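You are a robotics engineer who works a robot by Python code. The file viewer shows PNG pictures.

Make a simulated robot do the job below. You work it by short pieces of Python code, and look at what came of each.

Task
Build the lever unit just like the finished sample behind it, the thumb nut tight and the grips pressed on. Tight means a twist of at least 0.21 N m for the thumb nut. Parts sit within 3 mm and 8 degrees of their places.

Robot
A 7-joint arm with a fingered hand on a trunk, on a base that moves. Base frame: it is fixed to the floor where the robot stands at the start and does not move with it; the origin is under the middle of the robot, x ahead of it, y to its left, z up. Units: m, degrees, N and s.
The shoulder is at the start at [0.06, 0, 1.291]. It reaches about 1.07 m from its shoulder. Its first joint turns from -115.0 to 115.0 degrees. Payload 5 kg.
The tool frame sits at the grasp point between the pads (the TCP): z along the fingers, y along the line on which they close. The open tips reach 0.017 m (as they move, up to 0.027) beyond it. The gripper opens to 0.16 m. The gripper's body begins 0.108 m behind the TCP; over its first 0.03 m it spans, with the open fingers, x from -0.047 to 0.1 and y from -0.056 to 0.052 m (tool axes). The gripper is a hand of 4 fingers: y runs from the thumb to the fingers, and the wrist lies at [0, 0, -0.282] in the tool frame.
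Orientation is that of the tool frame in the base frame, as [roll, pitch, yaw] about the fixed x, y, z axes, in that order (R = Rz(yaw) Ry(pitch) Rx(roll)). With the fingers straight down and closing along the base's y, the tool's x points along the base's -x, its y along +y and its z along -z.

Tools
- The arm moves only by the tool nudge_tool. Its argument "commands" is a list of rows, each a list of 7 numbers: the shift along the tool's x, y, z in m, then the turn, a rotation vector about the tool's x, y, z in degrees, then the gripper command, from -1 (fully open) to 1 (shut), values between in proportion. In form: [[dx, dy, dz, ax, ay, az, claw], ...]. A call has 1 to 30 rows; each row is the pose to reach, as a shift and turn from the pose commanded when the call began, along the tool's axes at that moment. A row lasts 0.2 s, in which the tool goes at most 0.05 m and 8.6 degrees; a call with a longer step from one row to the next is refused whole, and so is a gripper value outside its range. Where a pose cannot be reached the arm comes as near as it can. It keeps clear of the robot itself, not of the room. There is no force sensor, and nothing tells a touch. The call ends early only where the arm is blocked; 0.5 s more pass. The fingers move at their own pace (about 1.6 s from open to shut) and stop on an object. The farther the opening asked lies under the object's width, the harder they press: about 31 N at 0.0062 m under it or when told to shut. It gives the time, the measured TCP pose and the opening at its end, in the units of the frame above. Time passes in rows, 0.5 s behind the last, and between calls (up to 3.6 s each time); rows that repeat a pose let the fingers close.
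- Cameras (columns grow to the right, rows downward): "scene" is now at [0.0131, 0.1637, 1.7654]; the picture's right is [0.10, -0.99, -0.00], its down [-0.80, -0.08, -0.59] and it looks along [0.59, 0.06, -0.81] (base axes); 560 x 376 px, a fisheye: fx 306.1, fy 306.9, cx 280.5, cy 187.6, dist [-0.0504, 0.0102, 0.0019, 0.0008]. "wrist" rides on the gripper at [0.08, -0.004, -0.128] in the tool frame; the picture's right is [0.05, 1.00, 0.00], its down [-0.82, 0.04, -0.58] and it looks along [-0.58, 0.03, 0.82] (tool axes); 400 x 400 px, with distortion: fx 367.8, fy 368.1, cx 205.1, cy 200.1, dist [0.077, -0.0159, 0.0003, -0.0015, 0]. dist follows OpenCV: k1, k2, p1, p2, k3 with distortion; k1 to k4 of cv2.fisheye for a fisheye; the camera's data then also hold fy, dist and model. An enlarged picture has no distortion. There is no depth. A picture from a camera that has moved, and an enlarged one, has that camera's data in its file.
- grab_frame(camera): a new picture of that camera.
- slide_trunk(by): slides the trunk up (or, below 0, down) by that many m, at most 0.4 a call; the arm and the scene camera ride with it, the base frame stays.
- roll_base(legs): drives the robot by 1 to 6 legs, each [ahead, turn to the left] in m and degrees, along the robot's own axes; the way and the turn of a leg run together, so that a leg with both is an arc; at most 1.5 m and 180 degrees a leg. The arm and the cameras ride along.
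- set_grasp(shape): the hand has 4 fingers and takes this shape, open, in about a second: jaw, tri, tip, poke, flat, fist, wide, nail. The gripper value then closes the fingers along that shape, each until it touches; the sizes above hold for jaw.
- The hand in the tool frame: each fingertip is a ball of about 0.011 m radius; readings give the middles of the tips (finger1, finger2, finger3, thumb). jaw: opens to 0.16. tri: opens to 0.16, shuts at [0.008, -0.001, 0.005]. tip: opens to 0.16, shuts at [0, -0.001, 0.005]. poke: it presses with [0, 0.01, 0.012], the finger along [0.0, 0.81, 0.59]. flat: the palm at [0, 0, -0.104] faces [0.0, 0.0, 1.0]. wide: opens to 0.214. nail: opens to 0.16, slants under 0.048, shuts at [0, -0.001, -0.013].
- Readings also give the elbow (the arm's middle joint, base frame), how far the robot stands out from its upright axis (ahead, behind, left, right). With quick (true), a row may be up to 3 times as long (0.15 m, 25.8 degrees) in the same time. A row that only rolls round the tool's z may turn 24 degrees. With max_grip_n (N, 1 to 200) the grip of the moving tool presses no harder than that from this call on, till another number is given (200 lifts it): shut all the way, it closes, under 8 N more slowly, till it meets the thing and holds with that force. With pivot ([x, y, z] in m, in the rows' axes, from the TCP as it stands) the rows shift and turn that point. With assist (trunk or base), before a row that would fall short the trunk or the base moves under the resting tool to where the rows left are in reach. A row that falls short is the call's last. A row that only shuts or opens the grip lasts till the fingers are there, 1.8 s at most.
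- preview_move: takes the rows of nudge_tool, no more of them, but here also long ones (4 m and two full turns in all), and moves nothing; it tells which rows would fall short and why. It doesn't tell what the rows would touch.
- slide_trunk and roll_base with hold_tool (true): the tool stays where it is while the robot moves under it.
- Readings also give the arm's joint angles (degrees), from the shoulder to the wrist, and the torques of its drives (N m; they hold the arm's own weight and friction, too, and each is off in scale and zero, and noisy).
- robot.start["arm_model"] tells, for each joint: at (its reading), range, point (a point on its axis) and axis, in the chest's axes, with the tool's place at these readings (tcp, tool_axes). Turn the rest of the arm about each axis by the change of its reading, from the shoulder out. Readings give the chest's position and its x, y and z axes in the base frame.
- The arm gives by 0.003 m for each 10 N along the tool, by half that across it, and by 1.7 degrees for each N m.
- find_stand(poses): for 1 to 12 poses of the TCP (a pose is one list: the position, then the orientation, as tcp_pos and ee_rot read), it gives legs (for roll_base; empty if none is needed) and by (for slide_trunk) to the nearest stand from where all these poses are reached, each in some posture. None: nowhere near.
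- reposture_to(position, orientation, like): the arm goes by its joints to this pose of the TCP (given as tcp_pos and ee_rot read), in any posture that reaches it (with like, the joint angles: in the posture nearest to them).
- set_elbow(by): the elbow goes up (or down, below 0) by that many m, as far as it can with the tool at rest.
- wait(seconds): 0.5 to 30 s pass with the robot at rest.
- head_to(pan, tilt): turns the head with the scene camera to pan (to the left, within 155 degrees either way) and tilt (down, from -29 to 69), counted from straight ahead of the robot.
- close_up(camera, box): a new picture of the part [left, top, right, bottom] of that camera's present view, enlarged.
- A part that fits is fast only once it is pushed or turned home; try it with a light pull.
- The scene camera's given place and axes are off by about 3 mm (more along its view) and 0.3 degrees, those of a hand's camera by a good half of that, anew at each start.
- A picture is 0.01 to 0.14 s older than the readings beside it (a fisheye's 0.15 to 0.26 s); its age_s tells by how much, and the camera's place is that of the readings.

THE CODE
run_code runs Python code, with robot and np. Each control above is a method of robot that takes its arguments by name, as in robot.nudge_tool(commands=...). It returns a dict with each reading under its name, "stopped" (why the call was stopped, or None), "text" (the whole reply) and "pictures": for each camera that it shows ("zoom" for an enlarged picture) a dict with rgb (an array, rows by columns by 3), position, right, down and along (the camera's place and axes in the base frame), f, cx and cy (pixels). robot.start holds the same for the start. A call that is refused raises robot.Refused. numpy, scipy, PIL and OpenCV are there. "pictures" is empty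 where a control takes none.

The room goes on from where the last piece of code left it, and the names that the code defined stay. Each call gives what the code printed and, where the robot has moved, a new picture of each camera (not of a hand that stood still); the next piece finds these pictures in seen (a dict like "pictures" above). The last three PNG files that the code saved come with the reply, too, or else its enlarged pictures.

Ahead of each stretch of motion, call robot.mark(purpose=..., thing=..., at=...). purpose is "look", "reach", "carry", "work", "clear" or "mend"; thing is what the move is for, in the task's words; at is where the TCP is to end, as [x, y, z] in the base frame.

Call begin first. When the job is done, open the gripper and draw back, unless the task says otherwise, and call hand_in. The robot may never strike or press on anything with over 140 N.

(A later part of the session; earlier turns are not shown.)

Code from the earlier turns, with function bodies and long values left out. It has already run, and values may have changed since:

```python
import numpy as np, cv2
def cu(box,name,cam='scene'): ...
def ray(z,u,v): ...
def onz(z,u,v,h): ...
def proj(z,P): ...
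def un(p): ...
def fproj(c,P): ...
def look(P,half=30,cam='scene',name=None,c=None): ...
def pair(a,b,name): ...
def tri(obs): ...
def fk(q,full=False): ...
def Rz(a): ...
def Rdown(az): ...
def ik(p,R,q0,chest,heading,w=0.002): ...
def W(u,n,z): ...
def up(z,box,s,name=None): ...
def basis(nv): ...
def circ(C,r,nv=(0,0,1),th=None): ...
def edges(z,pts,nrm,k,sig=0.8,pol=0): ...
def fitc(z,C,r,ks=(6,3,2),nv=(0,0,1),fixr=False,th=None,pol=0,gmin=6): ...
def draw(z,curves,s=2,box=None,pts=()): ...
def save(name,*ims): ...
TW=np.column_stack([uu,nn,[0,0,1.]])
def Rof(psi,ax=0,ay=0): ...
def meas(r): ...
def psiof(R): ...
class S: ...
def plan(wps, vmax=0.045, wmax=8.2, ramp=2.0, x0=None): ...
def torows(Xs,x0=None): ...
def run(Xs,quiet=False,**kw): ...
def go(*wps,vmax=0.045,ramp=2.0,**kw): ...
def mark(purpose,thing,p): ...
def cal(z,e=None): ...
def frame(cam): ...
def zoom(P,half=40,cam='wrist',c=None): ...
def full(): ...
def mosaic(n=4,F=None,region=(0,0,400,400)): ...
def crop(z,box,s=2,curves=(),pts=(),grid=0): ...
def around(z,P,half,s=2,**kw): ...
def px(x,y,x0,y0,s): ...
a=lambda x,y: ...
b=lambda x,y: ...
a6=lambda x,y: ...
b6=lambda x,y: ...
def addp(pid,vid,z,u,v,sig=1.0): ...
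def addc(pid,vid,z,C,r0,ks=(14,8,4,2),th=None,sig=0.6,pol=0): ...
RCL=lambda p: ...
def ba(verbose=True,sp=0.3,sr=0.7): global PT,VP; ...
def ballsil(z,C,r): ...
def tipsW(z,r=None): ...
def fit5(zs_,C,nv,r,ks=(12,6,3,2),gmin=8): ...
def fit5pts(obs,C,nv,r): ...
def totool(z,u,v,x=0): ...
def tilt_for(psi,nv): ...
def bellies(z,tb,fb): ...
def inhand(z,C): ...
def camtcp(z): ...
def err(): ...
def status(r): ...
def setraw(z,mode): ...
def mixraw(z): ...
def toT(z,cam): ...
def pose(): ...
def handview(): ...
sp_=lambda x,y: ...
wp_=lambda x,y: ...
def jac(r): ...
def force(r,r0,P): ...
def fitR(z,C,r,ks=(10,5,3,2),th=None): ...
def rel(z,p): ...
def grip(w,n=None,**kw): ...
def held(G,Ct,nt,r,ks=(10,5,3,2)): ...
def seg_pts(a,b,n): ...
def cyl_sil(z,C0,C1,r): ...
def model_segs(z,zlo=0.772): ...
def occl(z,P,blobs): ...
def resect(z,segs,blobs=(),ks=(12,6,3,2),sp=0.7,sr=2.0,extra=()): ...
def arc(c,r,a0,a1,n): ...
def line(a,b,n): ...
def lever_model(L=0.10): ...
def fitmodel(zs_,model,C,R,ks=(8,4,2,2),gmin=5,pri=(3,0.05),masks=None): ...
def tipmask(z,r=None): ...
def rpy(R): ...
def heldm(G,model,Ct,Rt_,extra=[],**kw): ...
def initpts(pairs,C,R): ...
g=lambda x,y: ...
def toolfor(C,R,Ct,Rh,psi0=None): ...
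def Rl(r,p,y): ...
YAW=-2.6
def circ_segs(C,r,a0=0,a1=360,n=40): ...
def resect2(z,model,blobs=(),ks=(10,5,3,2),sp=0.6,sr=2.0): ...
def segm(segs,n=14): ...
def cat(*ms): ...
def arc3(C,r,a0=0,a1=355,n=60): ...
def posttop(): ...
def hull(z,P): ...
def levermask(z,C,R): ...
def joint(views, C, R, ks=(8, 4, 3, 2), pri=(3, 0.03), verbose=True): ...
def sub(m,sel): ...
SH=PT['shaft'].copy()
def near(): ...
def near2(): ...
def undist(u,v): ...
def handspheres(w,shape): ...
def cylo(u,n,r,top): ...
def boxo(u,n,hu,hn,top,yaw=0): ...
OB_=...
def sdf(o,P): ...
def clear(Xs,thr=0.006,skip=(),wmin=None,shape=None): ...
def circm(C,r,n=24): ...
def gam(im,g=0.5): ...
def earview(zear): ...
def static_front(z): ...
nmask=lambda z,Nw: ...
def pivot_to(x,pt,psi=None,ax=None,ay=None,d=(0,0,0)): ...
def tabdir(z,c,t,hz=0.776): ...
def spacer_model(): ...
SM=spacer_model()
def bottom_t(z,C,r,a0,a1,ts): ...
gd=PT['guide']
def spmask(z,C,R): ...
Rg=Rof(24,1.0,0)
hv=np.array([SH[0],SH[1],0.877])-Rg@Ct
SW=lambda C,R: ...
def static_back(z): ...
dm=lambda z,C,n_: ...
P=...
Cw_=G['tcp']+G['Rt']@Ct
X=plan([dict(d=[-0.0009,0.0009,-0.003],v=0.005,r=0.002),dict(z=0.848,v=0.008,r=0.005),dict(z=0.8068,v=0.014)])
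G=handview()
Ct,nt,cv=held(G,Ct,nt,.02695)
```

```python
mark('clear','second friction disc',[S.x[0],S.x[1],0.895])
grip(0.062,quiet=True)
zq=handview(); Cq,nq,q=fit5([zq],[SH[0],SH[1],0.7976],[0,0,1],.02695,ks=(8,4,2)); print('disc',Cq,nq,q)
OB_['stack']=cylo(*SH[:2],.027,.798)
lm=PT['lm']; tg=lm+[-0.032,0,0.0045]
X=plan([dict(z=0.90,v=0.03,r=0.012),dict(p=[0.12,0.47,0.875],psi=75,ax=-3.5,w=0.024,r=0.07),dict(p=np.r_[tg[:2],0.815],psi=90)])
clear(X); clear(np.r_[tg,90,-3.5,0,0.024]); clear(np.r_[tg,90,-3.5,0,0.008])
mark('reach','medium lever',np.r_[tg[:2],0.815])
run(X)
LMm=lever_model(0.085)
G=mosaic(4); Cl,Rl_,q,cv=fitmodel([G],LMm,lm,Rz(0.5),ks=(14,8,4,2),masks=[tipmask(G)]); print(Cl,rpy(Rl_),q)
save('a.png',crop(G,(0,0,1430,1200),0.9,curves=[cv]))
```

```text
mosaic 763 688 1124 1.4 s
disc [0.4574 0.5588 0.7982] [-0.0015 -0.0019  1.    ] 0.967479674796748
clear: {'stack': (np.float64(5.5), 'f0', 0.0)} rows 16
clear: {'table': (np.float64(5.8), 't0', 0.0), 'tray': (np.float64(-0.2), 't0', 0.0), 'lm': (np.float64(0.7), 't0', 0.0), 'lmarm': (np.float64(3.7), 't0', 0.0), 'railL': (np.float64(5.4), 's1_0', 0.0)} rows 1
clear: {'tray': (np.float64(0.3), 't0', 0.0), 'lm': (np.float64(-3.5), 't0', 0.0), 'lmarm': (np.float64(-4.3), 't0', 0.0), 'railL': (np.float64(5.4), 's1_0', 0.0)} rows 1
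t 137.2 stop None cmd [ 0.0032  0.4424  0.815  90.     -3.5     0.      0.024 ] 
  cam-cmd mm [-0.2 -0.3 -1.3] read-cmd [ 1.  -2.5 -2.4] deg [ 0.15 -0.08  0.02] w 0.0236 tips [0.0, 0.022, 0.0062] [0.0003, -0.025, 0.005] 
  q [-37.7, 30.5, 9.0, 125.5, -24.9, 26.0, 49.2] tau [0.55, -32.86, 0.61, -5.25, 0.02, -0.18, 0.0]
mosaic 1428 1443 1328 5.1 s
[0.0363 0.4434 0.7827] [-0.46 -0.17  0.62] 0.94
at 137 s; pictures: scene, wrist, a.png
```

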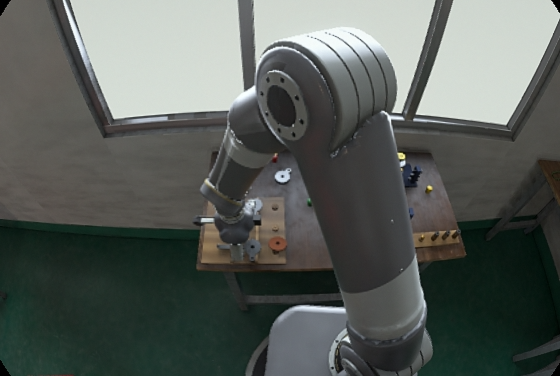

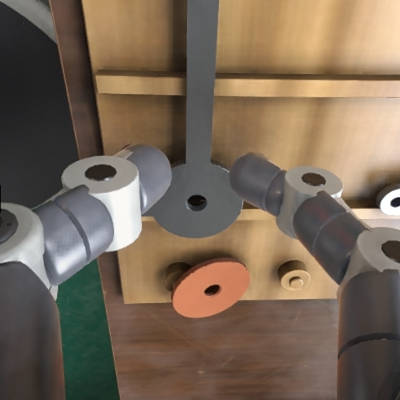

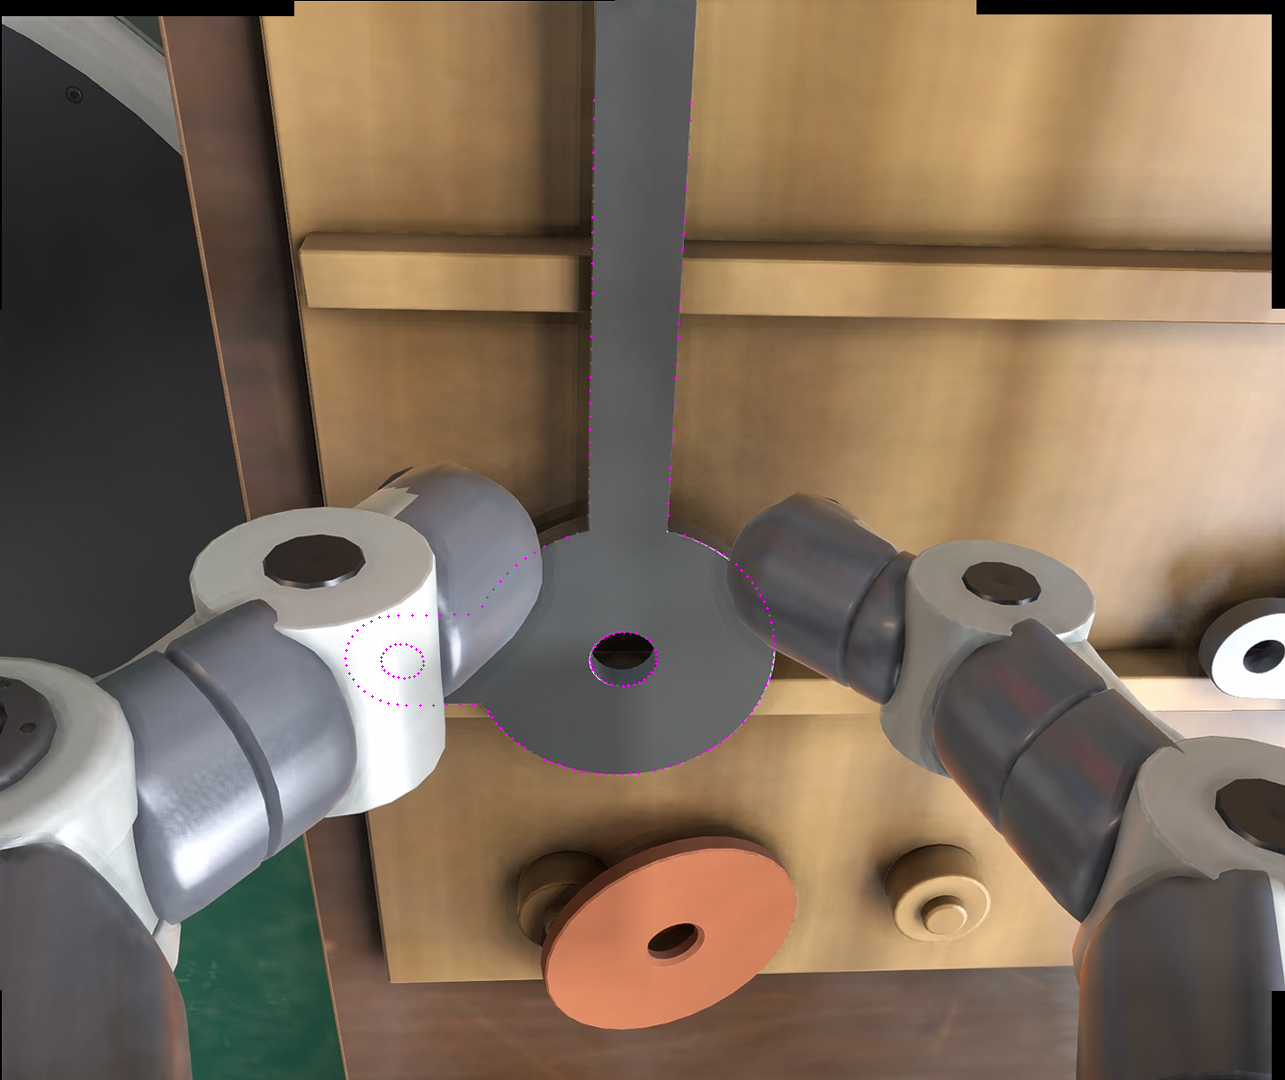

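```python
import inspect
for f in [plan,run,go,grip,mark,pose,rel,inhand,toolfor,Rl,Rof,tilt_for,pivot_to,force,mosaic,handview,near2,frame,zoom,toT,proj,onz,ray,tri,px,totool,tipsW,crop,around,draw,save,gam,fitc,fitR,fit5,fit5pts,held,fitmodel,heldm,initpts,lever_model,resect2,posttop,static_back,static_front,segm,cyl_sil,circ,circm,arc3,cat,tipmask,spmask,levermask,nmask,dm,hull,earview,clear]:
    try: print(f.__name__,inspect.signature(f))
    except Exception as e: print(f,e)
print(S.x,S.shape,Cl,Rl_)
print(OB_.keys() if hasattr(OB_,'keys') else OB_)
save('a',crop(G,(0,0,G['rgb'].shape[1],G['rgb'].shape[0]),1))
```

```text
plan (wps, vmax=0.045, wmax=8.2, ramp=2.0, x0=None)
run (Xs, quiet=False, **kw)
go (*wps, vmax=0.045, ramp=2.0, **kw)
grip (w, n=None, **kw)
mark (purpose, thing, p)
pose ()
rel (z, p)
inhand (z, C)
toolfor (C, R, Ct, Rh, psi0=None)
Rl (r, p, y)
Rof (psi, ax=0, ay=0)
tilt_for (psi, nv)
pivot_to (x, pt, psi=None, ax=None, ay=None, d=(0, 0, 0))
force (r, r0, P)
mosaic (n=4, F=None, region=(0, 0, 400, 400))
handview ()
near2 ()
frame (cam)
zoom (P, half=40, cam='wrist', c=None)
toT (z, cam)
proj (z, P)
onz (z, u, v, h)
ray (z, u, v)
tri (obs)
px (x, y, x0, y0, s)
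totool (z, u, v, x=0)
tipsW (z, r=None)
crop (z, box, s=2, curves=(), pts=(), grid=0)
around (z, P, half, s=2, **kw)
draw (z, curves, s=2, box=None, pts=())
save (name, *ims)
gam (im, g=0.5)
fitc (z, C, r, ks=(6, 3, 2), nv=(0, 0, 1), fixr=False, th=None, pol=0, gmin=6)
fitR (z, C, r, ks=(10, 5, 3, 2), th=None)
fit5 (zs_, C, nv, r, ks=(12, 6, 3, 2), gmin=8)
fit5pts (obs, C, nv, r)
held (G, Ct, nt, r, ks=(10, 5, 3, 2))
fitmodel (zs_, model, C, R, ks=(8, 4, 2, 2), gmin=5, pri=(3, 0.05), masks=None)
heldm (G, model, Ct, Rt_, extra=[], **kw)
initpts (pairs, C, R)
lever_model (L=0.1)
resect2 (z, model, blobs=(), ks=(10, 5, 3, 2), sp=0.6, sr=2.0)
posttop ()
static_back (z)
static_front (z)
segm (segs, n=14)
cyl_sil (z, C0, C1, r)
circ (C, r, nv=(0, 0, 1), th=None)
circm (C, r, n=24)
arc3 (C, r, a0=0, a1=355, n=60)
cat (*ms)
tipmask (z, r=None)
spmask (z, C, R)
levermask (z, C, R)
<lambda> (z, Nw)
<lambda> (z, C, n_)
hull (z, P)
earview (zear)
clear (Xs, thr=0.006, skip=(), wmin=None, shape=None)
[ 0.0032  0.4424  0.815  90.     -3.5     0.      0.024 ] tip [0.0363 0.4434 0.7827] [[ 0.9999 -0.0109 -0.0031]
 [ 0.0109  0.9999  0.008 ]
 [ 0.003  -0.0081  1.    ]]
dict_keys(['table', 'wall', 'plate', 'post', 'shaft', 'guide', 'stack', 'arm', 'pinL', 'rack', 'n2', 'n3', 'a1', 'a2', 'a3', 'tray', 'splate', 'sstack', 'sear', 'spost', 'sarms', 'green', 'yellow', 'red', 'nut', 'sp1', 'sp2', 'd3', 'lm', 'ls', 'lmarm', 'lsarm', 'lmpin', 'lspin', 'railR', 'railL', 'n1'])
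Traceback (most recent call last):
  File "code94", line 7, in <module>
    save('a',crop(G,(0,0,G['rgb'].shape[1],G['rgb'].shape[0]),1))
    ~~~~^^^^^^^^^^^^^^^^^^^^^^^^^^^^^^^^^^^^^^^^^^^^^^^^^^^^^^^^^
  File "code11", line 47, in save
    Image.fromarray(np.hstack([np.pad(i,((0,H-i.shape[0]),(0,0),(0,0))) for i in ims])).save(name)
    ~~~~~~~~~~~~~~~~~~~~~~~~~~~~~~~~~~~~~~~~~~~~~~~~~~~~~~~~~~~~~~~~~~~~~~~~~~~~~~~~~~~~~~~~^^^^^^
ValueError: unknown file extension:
at 137 s; pictures: none, as the robot has not moved
```

```python
save('a.png',crop(G,(0,0,G['rgb'].shape[1],G['rgb'].shape[0]),1))
```

```text
at 137 s; pictures: a.png
```

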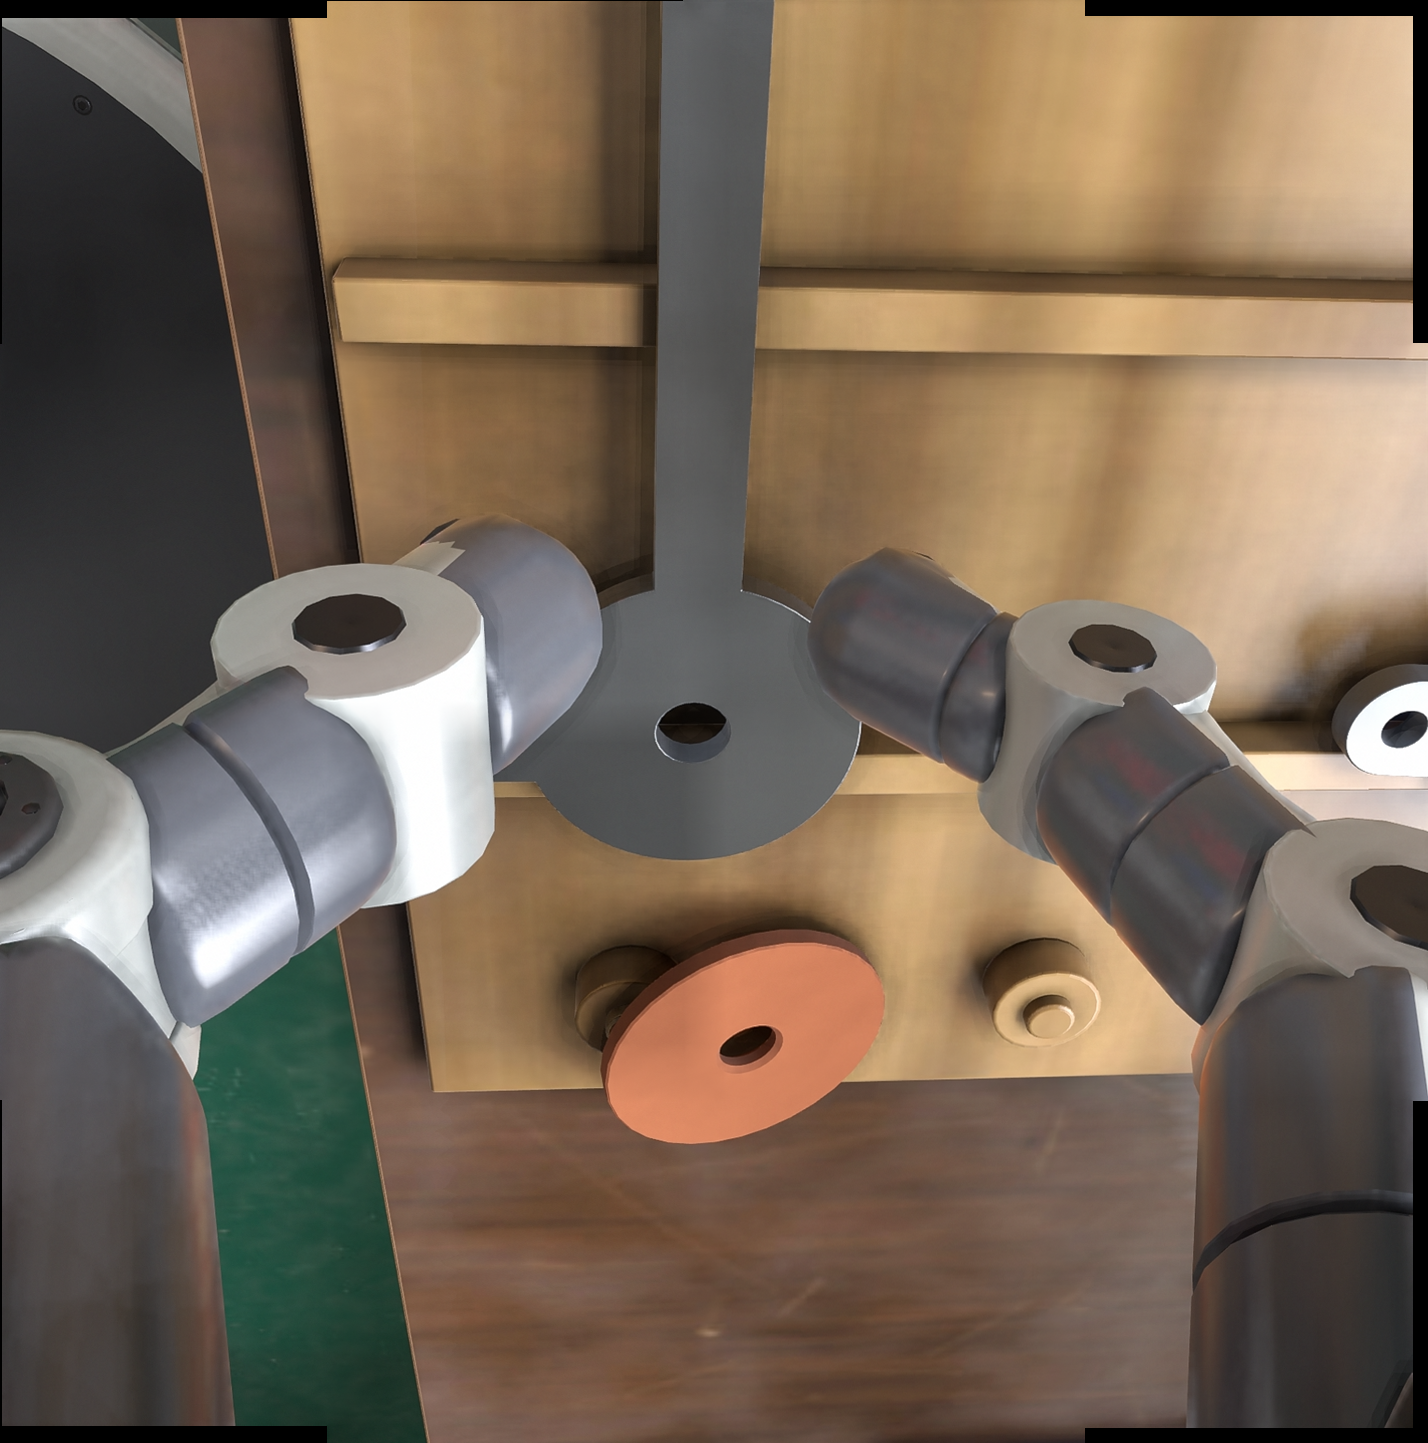

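```python
p=rel(G,Cl+Rl_@np.array([-0.0325,0.0,0.0]))+[0,0,0.0052]
print(p, G['tcp'],G['cmd'])
mark('reach','medium lever',p)
go(dict(p=p,psi=90.6,v=0.012))
G=handview(); print(G['tcp'])
C,R,q,cv=fitmodel([G],LMm,Cl,Rl_,masks=[tipmask(G)]); print(C,rpy(R),q,inhand(G,C))
print([t.round(4) for t in tipsW(G)])
save('a.png',crop(G,(0,0,2000,2000),1.5,curves=[cv]))
```

```text
[0.0039 0.4431 0.7885] [0.0031 0.4423 0.8144] [ 0.0032  0.4424  0.815  90.     -3.5     0.      0.024 ]
t 138.4 stop None cmd [ 0.0039  0.4431  0.7885 90.6    -3.5     0.      0.024 ] 
  cam-cmd mm [-1.3 -0.7  0.5] read-cmd [-0.1 -1.8  0.2] deg [-0.01  0.12 -0.05] w 0.0237 tips [0.0, 0.022, 0.0062] [0.0001, -0.0252, 0.0039] 
  q [-38.6, 34.0, 7.6, 125.0, -25.2, 22.6, 50.6] tau [0.56, -28.23, -0.26, -4.81, -0.12, -0.66, 0.1]
mosaic 763 688 1124 1.1 s
[0.0032 0.4428 0.7887]
[0.035  0.4434 0.7819] [-0.29  0.4   0.83] 0.9651162790697675 [-0.0318 -0.0001  0.0068]
[array([-0.0281,  0.5644,  0.8093]), array([0.003 , 0.4651, 0.7838]), array([0.0317, 0.5666, 0.8115]), array([0.0034, 0.4179, 0.7833])]
at 138 s; pictures: scene, wrist, a.png
```

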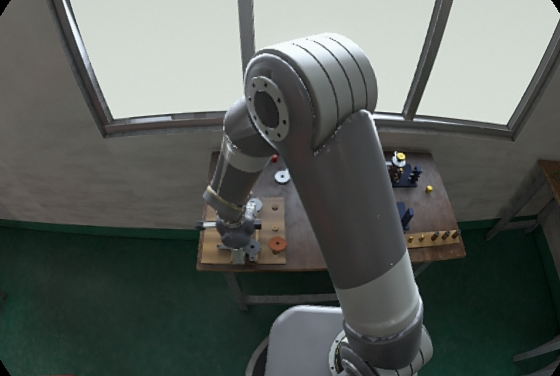

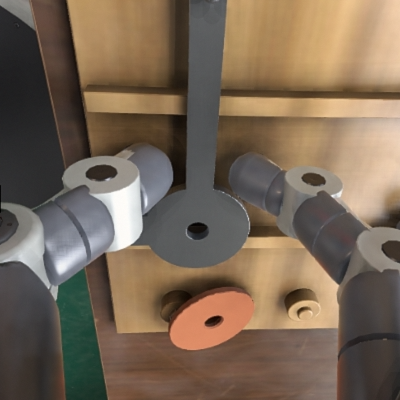

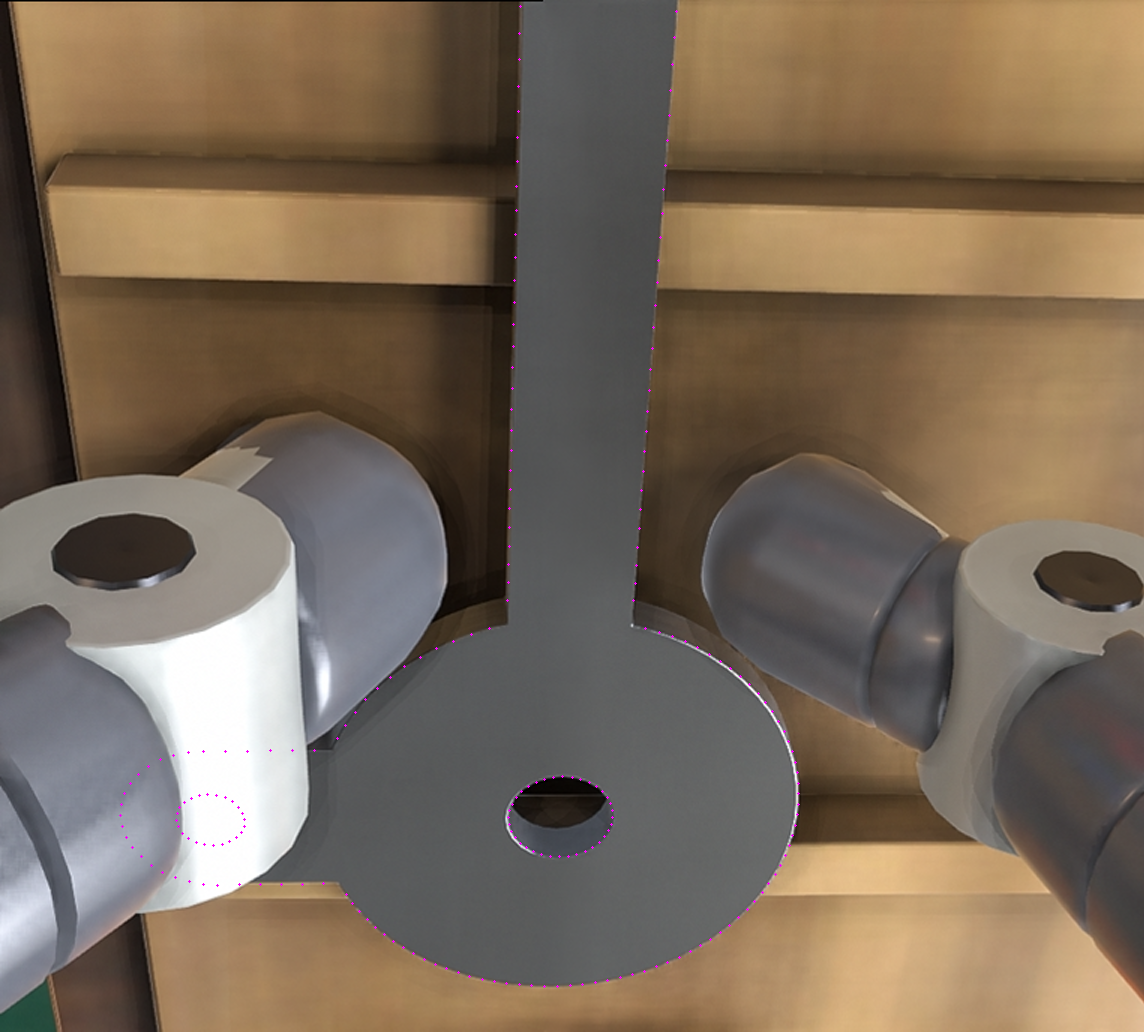

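```python
x=S.x.copy(); x[2]-=0.0016; x[0]+=0.0002
y=x.copy(); y[6]=0.0
run([x,x,y],max_grip_n=22)
G=handview()
C,R,q,cv=fitmodel([G],LMm,C,R,masks=[tipmask(G)]); print(C,rpy(R),q,inhand(G,C))
print([t.round(4) for t in tipsW(G)], S.r['fingertips'])
save('a.png',crop(G,(0,0,2000,2000),1.5,curves=[cv]))
```

```text
t 140.1 stop None cmd [ 0.0041  0.4431  0.7869 90.6    -3.5     0.      0.    ] 
  cam-cmd mm [-0.9 -0.3  1.4] read-cmd [0.3 0.1 0.4] deg [-0.2   0.12 -0.12] w 0.0092 tips [0.0001, 0.0124, 0.0065] [-0.0003, -0.0171, 0.0032] 
  q [-38.4, 34.2, 7.9, 124.8, -25.1, 22.7, 50.3] tau [0.82, -30.19, -0.86, -4.64, -0.34, -0.55, 0.13]
mosaic 763 688 1124 1.2 s
[0.036  0.443  0.7819] [-0.29  0.33  0.02] 0.9787234042553191 [-0.0324 -0.0006  0.0056]
[array([-0.0278,  0.5593,  0.802 ]), array([0.0034, 0.4558, 0.7818]), array([0.0317, 0.5628, 0.8058]), array([0.004 , 0.4261, 0.7834])] [[0.0303, 0.1172, -0.0075], [0.0001, 0.0124, 0.0065], [-0.0292, 0.1204, -0.0111], [-0.0003, -0.0171, 0.0032]]
at 140 s; pictures: scene, wrist, a.png
```

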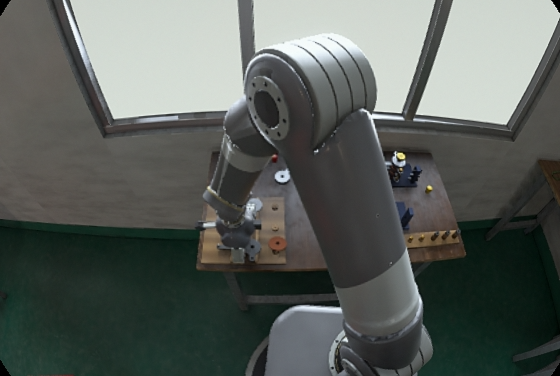

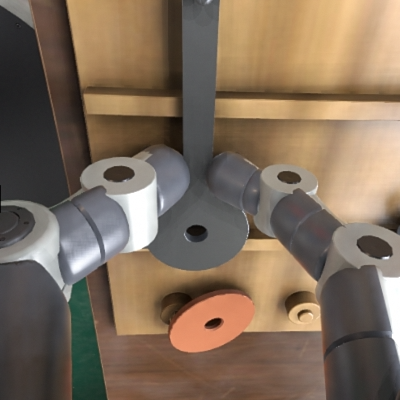

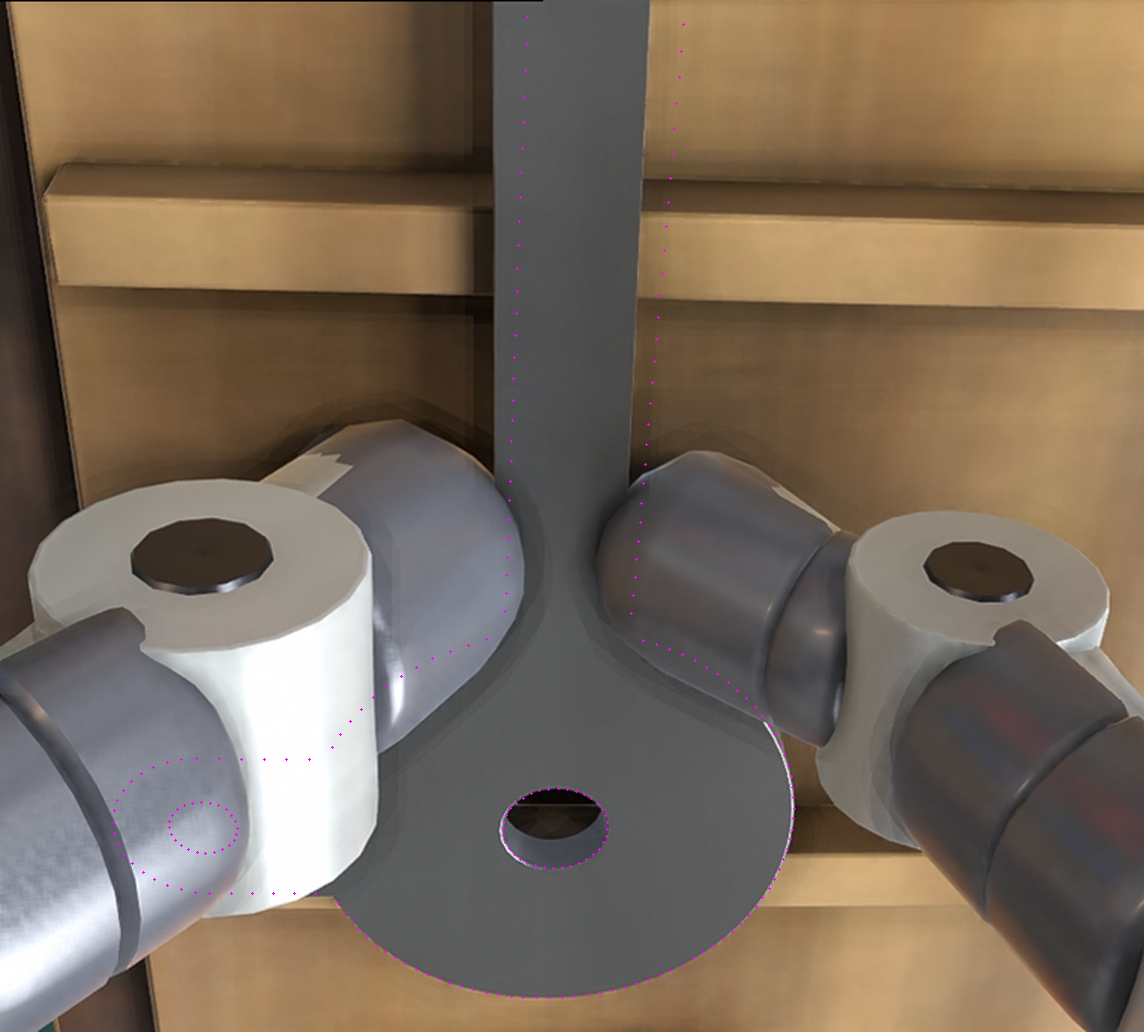

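```python
C,R,q,cv=fitmodel([G],LMm,C,Rl(0,0,2.2),ks=(16,8,4,2),masks=[tipmask(G)]); print(C,rpy(R),q,inhand(G,C))
Ct,Rh=inhand(G,C),G['Rt'].T@R
mark('carry','medium lever',(0.425,0.559,0.808))
go(dict(d=(0,0,0.012),v=0.008))
G=handview()
Ct,Rh,cv=heldm(G,LMm,Ct,Rh,ks=(24,16,8,4,2),pri=(3,0.1))
print(S.r['fingertips'])
save('a.png',crop(G,(0,0,2000,2000),1.5,curves=[cv]))
```

```text
[0.0362 0.4431 0.7816] [-0.29  0.17  1.89] 0.9781021897810219 [-0.0327 -0.0006  0.0059]
t 141.2 stop None cmd [ 0.0041  0.4431  0.7989 90.6    -3.5     0.      0.    ] 
  cam-cmd mm [-1.5 -0.2 -0.2] read-cmd [ 0.5 -1.1 -1.2] deg [ 0.05  0.06 -0.08] w 0.0093 tips [0.0008, 0.0122, 0.005] [-0.0003, -0.0171, 0.0032] 
  q [-38.3, 32.6, 8.0, 125.3, -25.1, 23.6, 49.9] tau [0.49, -34.45, 0.46, -5.85, -0.07, -0.06, 0.13]
mosaic 763 688 1124 1.1 s
in hand [-0.0332 -0.0007  0.0078] world [0.0365 0.4431 0.7909] rpy [-0.2   2.28  1.29] q 0.92
[[0.0296, 0.1035, 0.0013], [0.0008, 0.0122, 0.005], [-0.0294, 0.0996, 0.003], [-0.0003, -0.0171, 0.0032]]
at 141 s; pictures: scene, wrist, a.png
```

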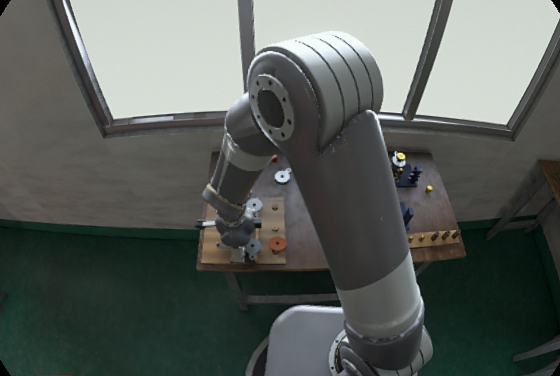

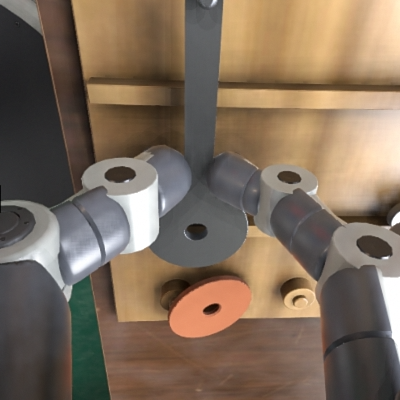

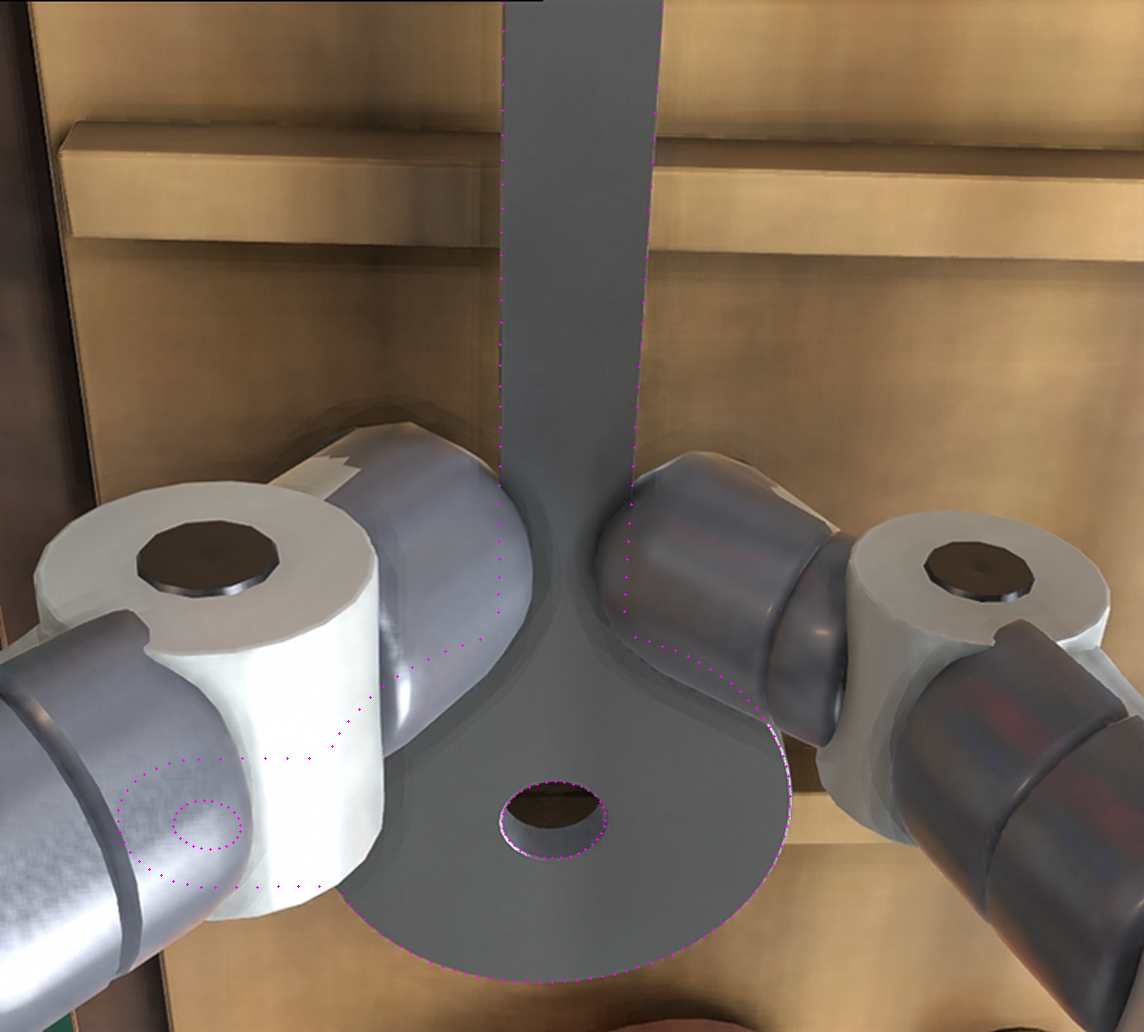

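```python
print(SH,gd,YAW)
T=toolfor([SH[0],SH[1],0.880],Rl(0,0,YAW),Ct,Rh); print(T)
for k in ('lm','lmarm','lmpin'): OB_.pop(k,None)
S.sq=1
X=plan([dict(z=0.885,u=0.03,r=0.05,v=0.03),dict(p=T['p']+[-0.05,-0.005,0.012],psi=T['psi'],ax=T['ax'],ay=T['ay'],r=0.04,v=0.04),dict(**T,v=0.02)],ramp=3)
clear(X,wmin=0.01,skip=('tray','railL','railR')); print(len(X))
run(X)
G=mosaic(3,region=(60,20,360,320))
Ct,Rh,cv=heldm(G,LMm,Ct,Rh,ks=(24,16,8,4,2),pri=(3,0.1))
print(S.r['fingertips'])
save('a.png',crop(G,(0,0,2000,2000),1.2,curves=[cv,circ([SH[0],SH[1],0.866],0.004),circ([gd[0],gd[1],0.847],0.0025),circ([SH[0],SH[1],0.798],0.027)],pts=[PT[k] for k in ('p++','p+-','p--','p-+')]))
```

```text
[0.4581 0.5579 0.8661] [0.4595 0.5931 0.847 ] -2.6
{'p': array([0.4247, 0.5601, 0.8865]), 'psi': np.float64(86.66183552922298), 'ax': np.float64(-3.7478250425431794), 'ay': np.float64(-2.242523691937851)}
clear: {} rows 18
18
t 145.2 stop None cmd [ 0.4247  0.5601  0.8865 86.6618 -3.7478 -2.2425  0.    ] 
  cam-cmd mm [ 0.2 -0.3 -0.1] read-cmd [ 0.9  0.6 -1.9] deg [-0.13 -0.07 -0.01] w 0.0092 tips [0.0008, 0.0122, 0.005] [-0.0003, -0.0171, 0.0032] 
  q [16.6, 25.4, 6.8, 117.4, -17.9, 38.8, -17.2] tau [-0.49, -33.1, -0.2, -7.3, -0.09, -0.32, 0.14]
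mosaic 1109 1109 1320 2.9 s
in hand [-0.0321 -0.0007  0.0078] world [0.4571 0.5579 0.88  ] rpy [-0.22  1.67 -2.65] q 0.95
[[0.0296, 0.0962, 0.0035], [0.0008, 0.0122, 0.005], [-0.0296, 0.0948, 0.0043], [-0.0003, -0.0171, 0.0032]]
at 145 s; pictures: scene, wrist, a.png
```

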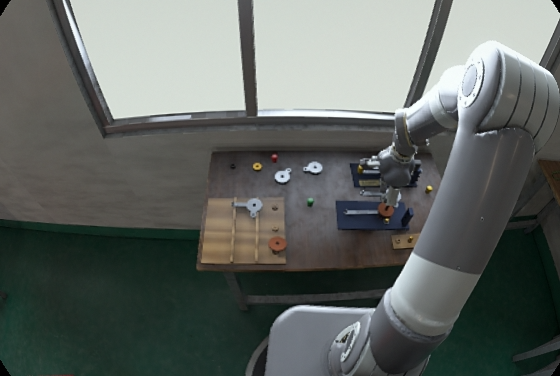

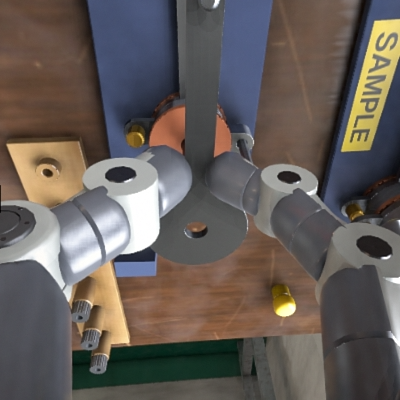

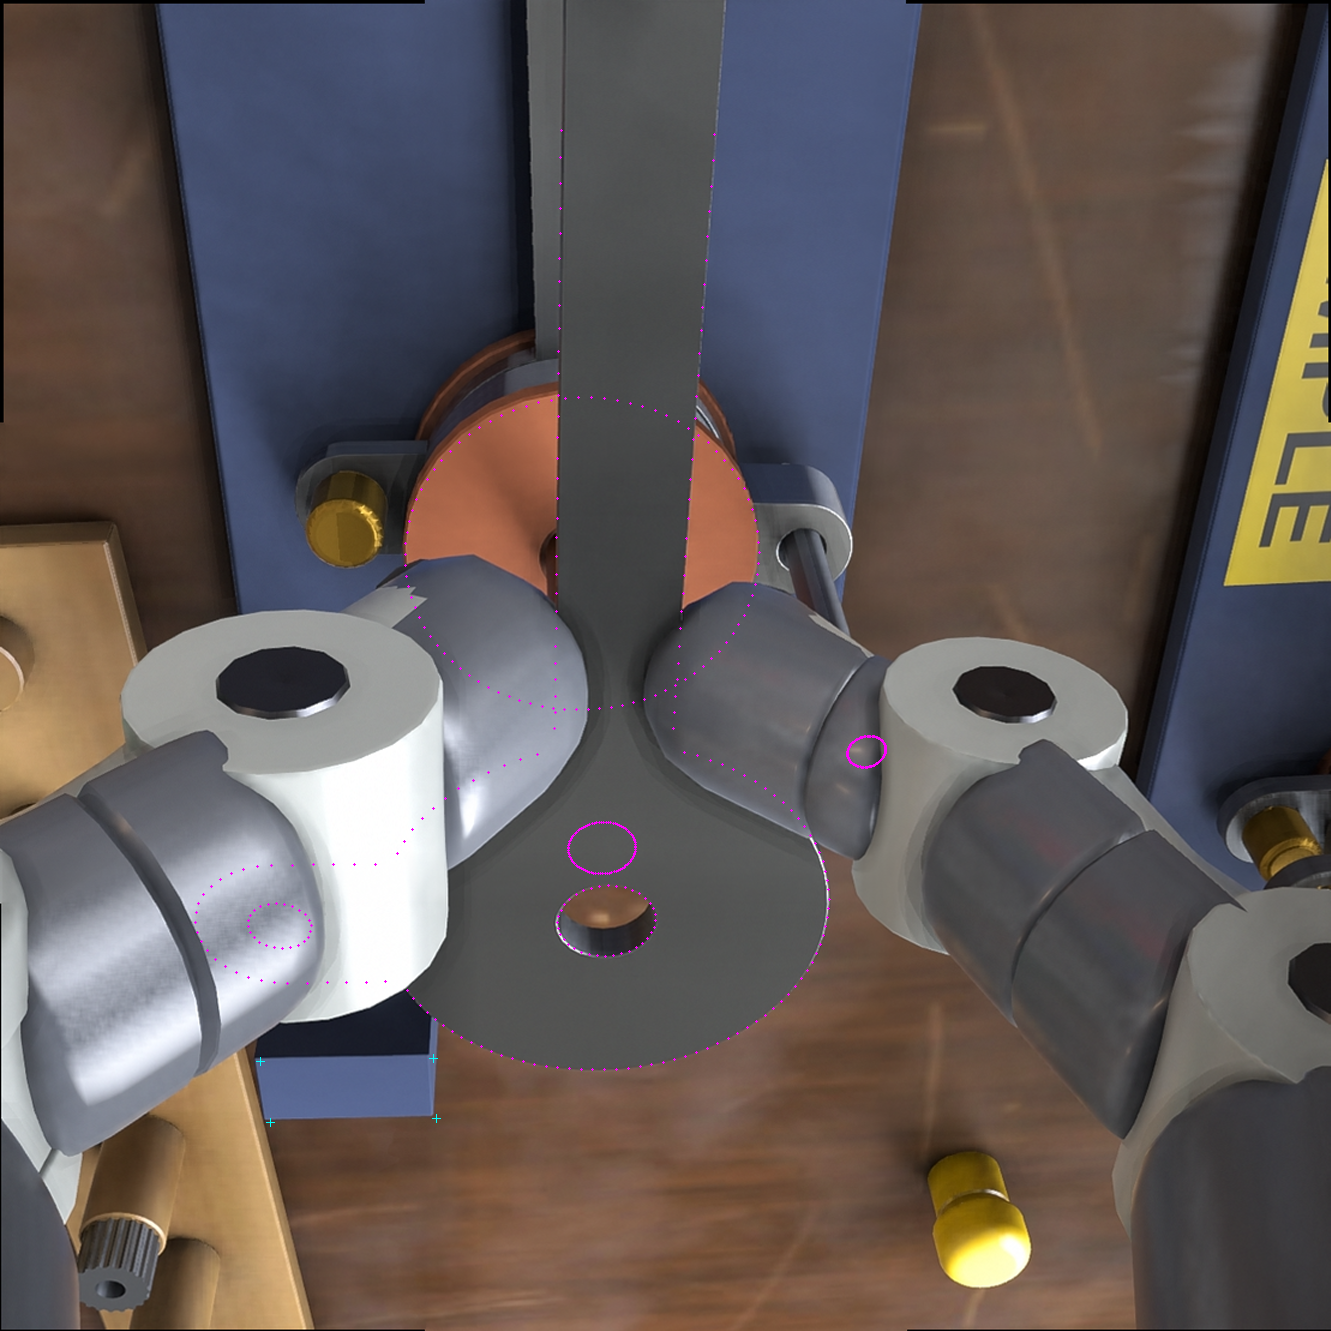

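```python
Gh=G
T=toolfor([SH[0]-0.0003,SH[1]-0.0002,0.860],Rl(0,0.3,YAW),Ct,Rh); T['p']=rel(G,T['p']); print(T)
T1=dict(T); T1['p']=T['p']+[0,0,0.013]; T1['r']=0.002
go(T1|dict(v=0.008),T|dict(v=0.006))
G=handview()
Ct,Rh,cv=heldm(G,LMm,Ct,Rh,ks=(16,8,4,2),pri=(3,0.1))
save('a.png',crop(G,(0,0,2000,2000),1.5,curves=[cv,circ([SH[0],SH[1],0.866],0.004)]))
```

```text
{'p': array([0.4252, 0.5599, 0.8658]), 'psi': np.float64(86.69054788495647), 'ax': np.float64(-3.9158906444836803), 'ay': np.float64(-3.655147205648798)}
t 146.7 stop None cmd [ 0.4252  0.5599  0.8658 86.6905 -3.9159 -3.6551  0.    ] 
  cam-cmd mm [-0.6 -0.3 -0.6] read-cmd [ 1.3 -0.5 -1.4] deg [-0.26  0.05 -0.05] w 0.0092 tips [0.0008, 0.0122, 0.005] [-0.0003, -0.0171, 0.0032] 
  q [14.5, 27.5, 5.1, 118.2, -19.1, 35.0, -13.6] tau [-0.51, -33.73, 0.03, -7.0, -0.02, -0.35, 0.17]
mosaic 763 688 1124 1.0 s
in hand [-0.032  -0.0007  0.0078] world [0.4573 0.5577 0.8597] rpy [-0.35  0.5  -2.63] q 0.9
at 147 s; pictures: scene, wrist, a.png
```

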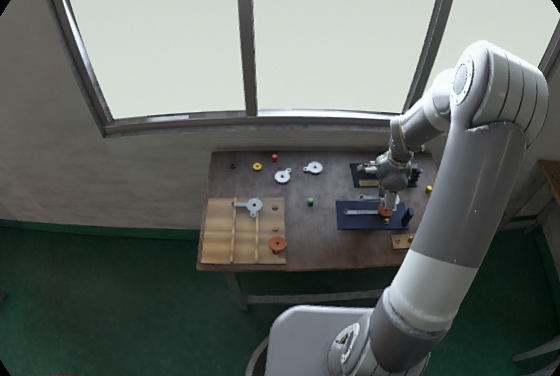

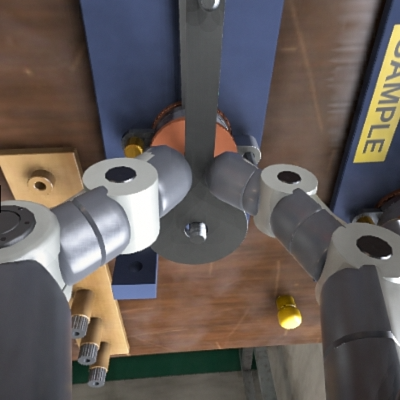

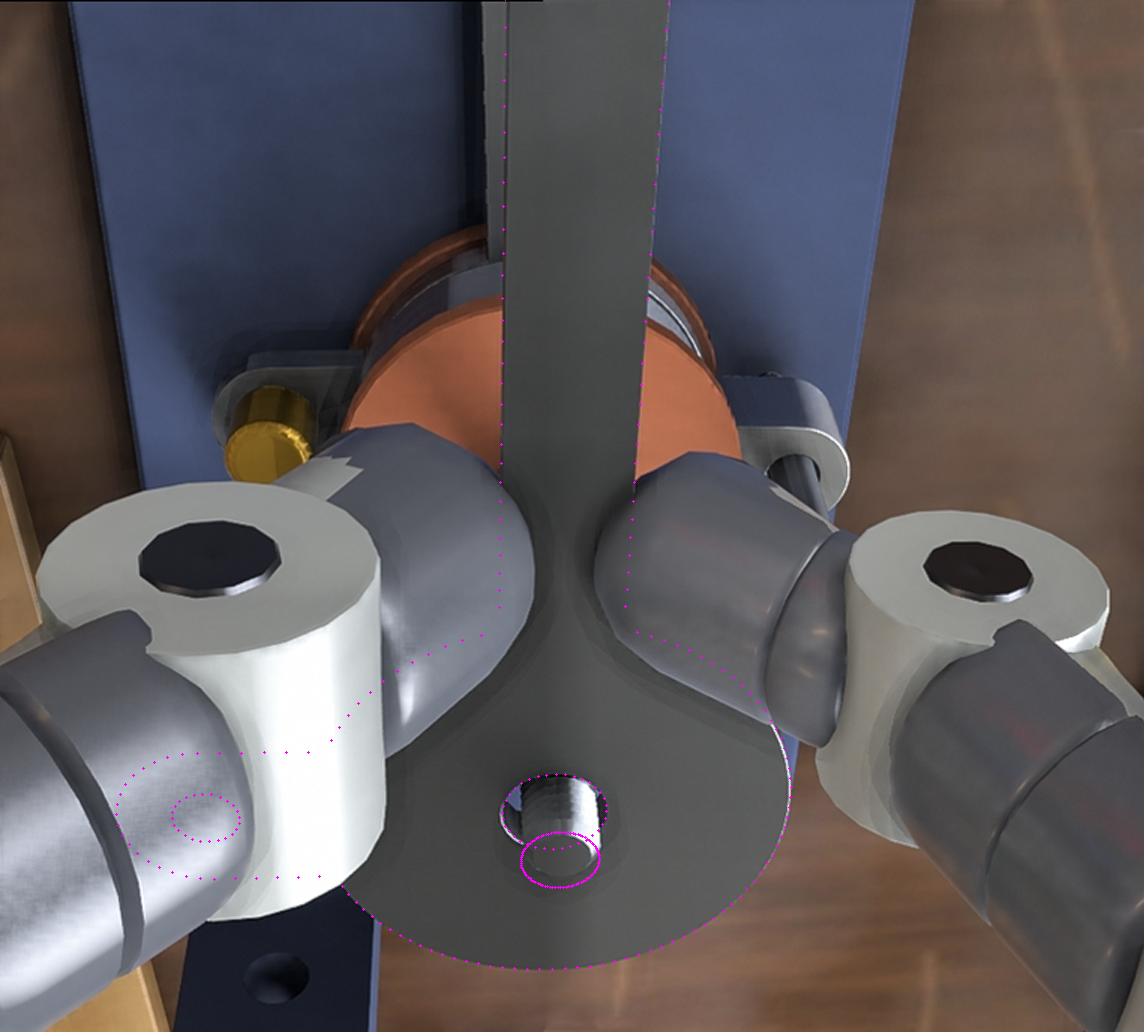

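```python
go(dict(d=(0.0005,0.0006,-0.003),r=0.002,v=0.005),dict(d=(0,0,-0.019),v=0.006))
G=handview()
Ct,Rh,cv=heldm(G,LMm,Ct,Rh,ks=(16,8,4,2),pri=(3,0.1))
save('a.png',crop(G,(0,0,2000,2000),1.5,curves=[cv,circ([SH[0],SH[1],0.866],0.004)]))
```

```text
t 148.2 stop None cmd [ 0.4257  0.5605  0.8438 86.6905 -3.9159 -3.6551  0.    ] 
  cam-cmd mm [-1.  -0.5 -2.5] read-cmd [ 0.9  0.5 -3. ] deg [-0.25  0.14 -0.02] w 0.0092 tips [0.0008, 0.0122, 0.005] [-0.0003, -0.0171, 0.0032] 
  q [13.9, 30.3, 4.5, 118.1, -18.9, 31.9, -12.0] tau [-0.22, -35.36, -0.61, -6.82, -0.05, -0.31, 0.14]
mosaic 763 688 1124 1.1 s
in hand [-0.0331 -0.0008  0.0093] world [0.4588 0.5582 0.8353] rpy [-0.2  -0.01 -2.87] q 0.93
at 148 s; pictures: scene, wrist, a.png
```

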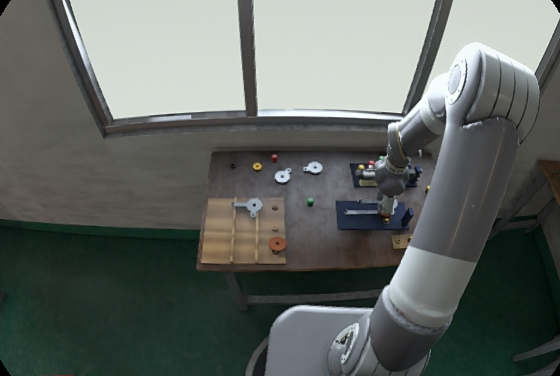

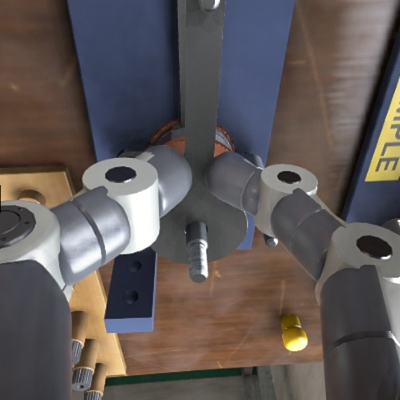

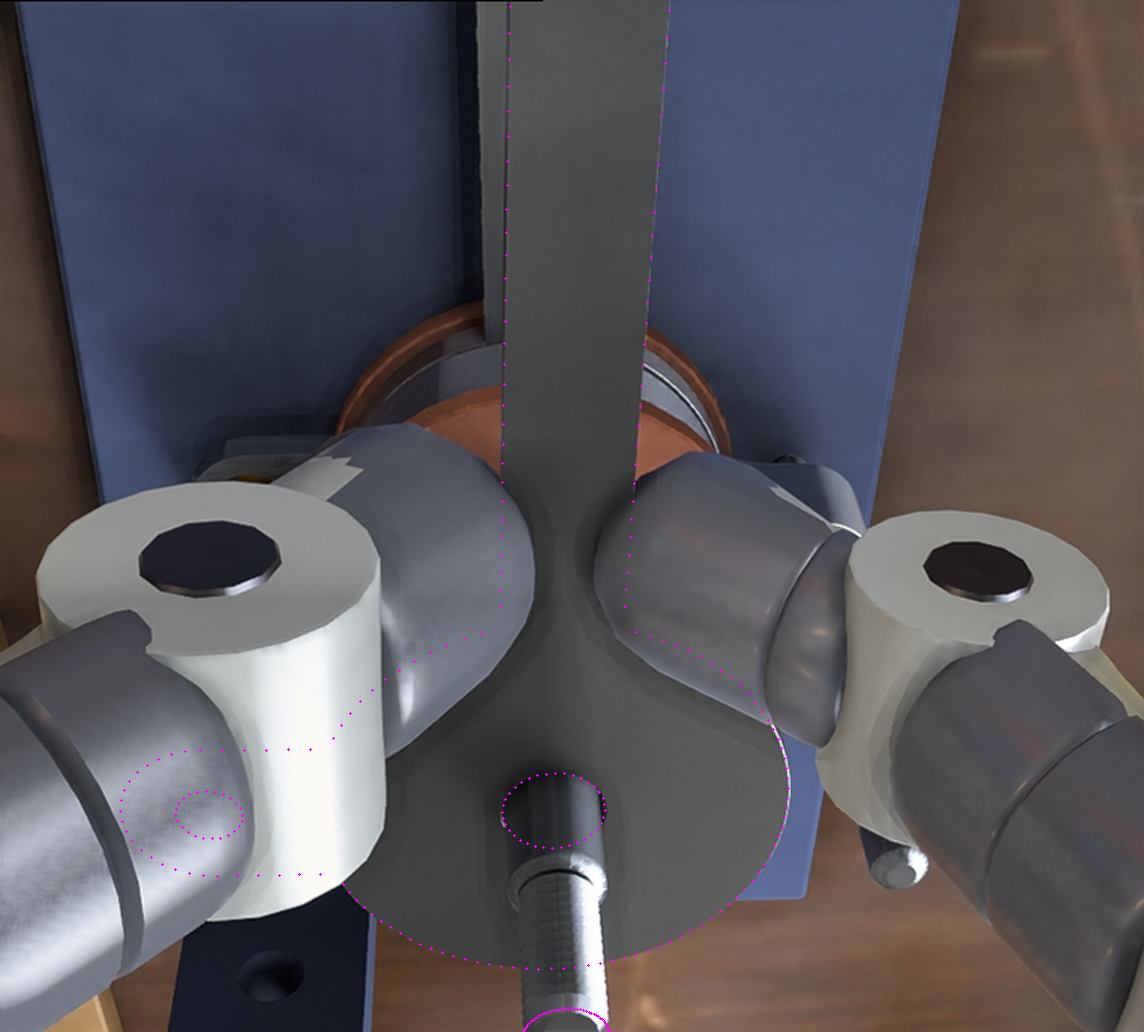

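```python
r0=S.r
go(dict(d=(0.0002,0.0002,-0.0305),psi=S.x[3]+0.1,v=0.008))
G=handview()
Ct,Rh,cv=heldm(G,LMm,np.array([-0.0322,-0.0007,0.008]),Rh,ks=(16,8,4,2),pri=(1.5,0.1))
print(force(S.r,r0,S.x[:3]@TW.T))
save('a.png',crop(G,(0,0,2000,2000),1.5,curves=[cv,circ([SH[0],SH[1],0.798],0.027)]))
```

```text
t 149.7 stop None cmd [ 0.4259  0.5607  0.8133 86.7905 -3.9159 -3.6551  0.    ] 
  cam-cmd mm [ 0.2  0.3 -0.1] read-cmd [ 0.5 -0.6 -2.8] deg [-0.17 -0.01 -0.14] w 0.0092 tips [0.0008, 0.0122, 0.005] [-0.0003, -0.0171, 0.0032] 
  q [13.2, 34.0, 3.6, 117.9, -18.7, 27.9, -10.0] tau [-0.09, -36.22, -0.46, -6.36, -0.06, -0.39, 0.06]
mosaic 763 688 1124 1.1 s
in hand [-0.0326 -0.0011  0.0088] world [0.4591 0.5584 0.8066] rpy [-0.18  0.05 -3.33] q 0.98
(array([-0.3,  0.3,  0.3]), array([ 0. , -0.9,  0.3,  0.6,  0.3,  0.1, -0.3]))
at 150 s; pictures: scene, wrist, a.png
```

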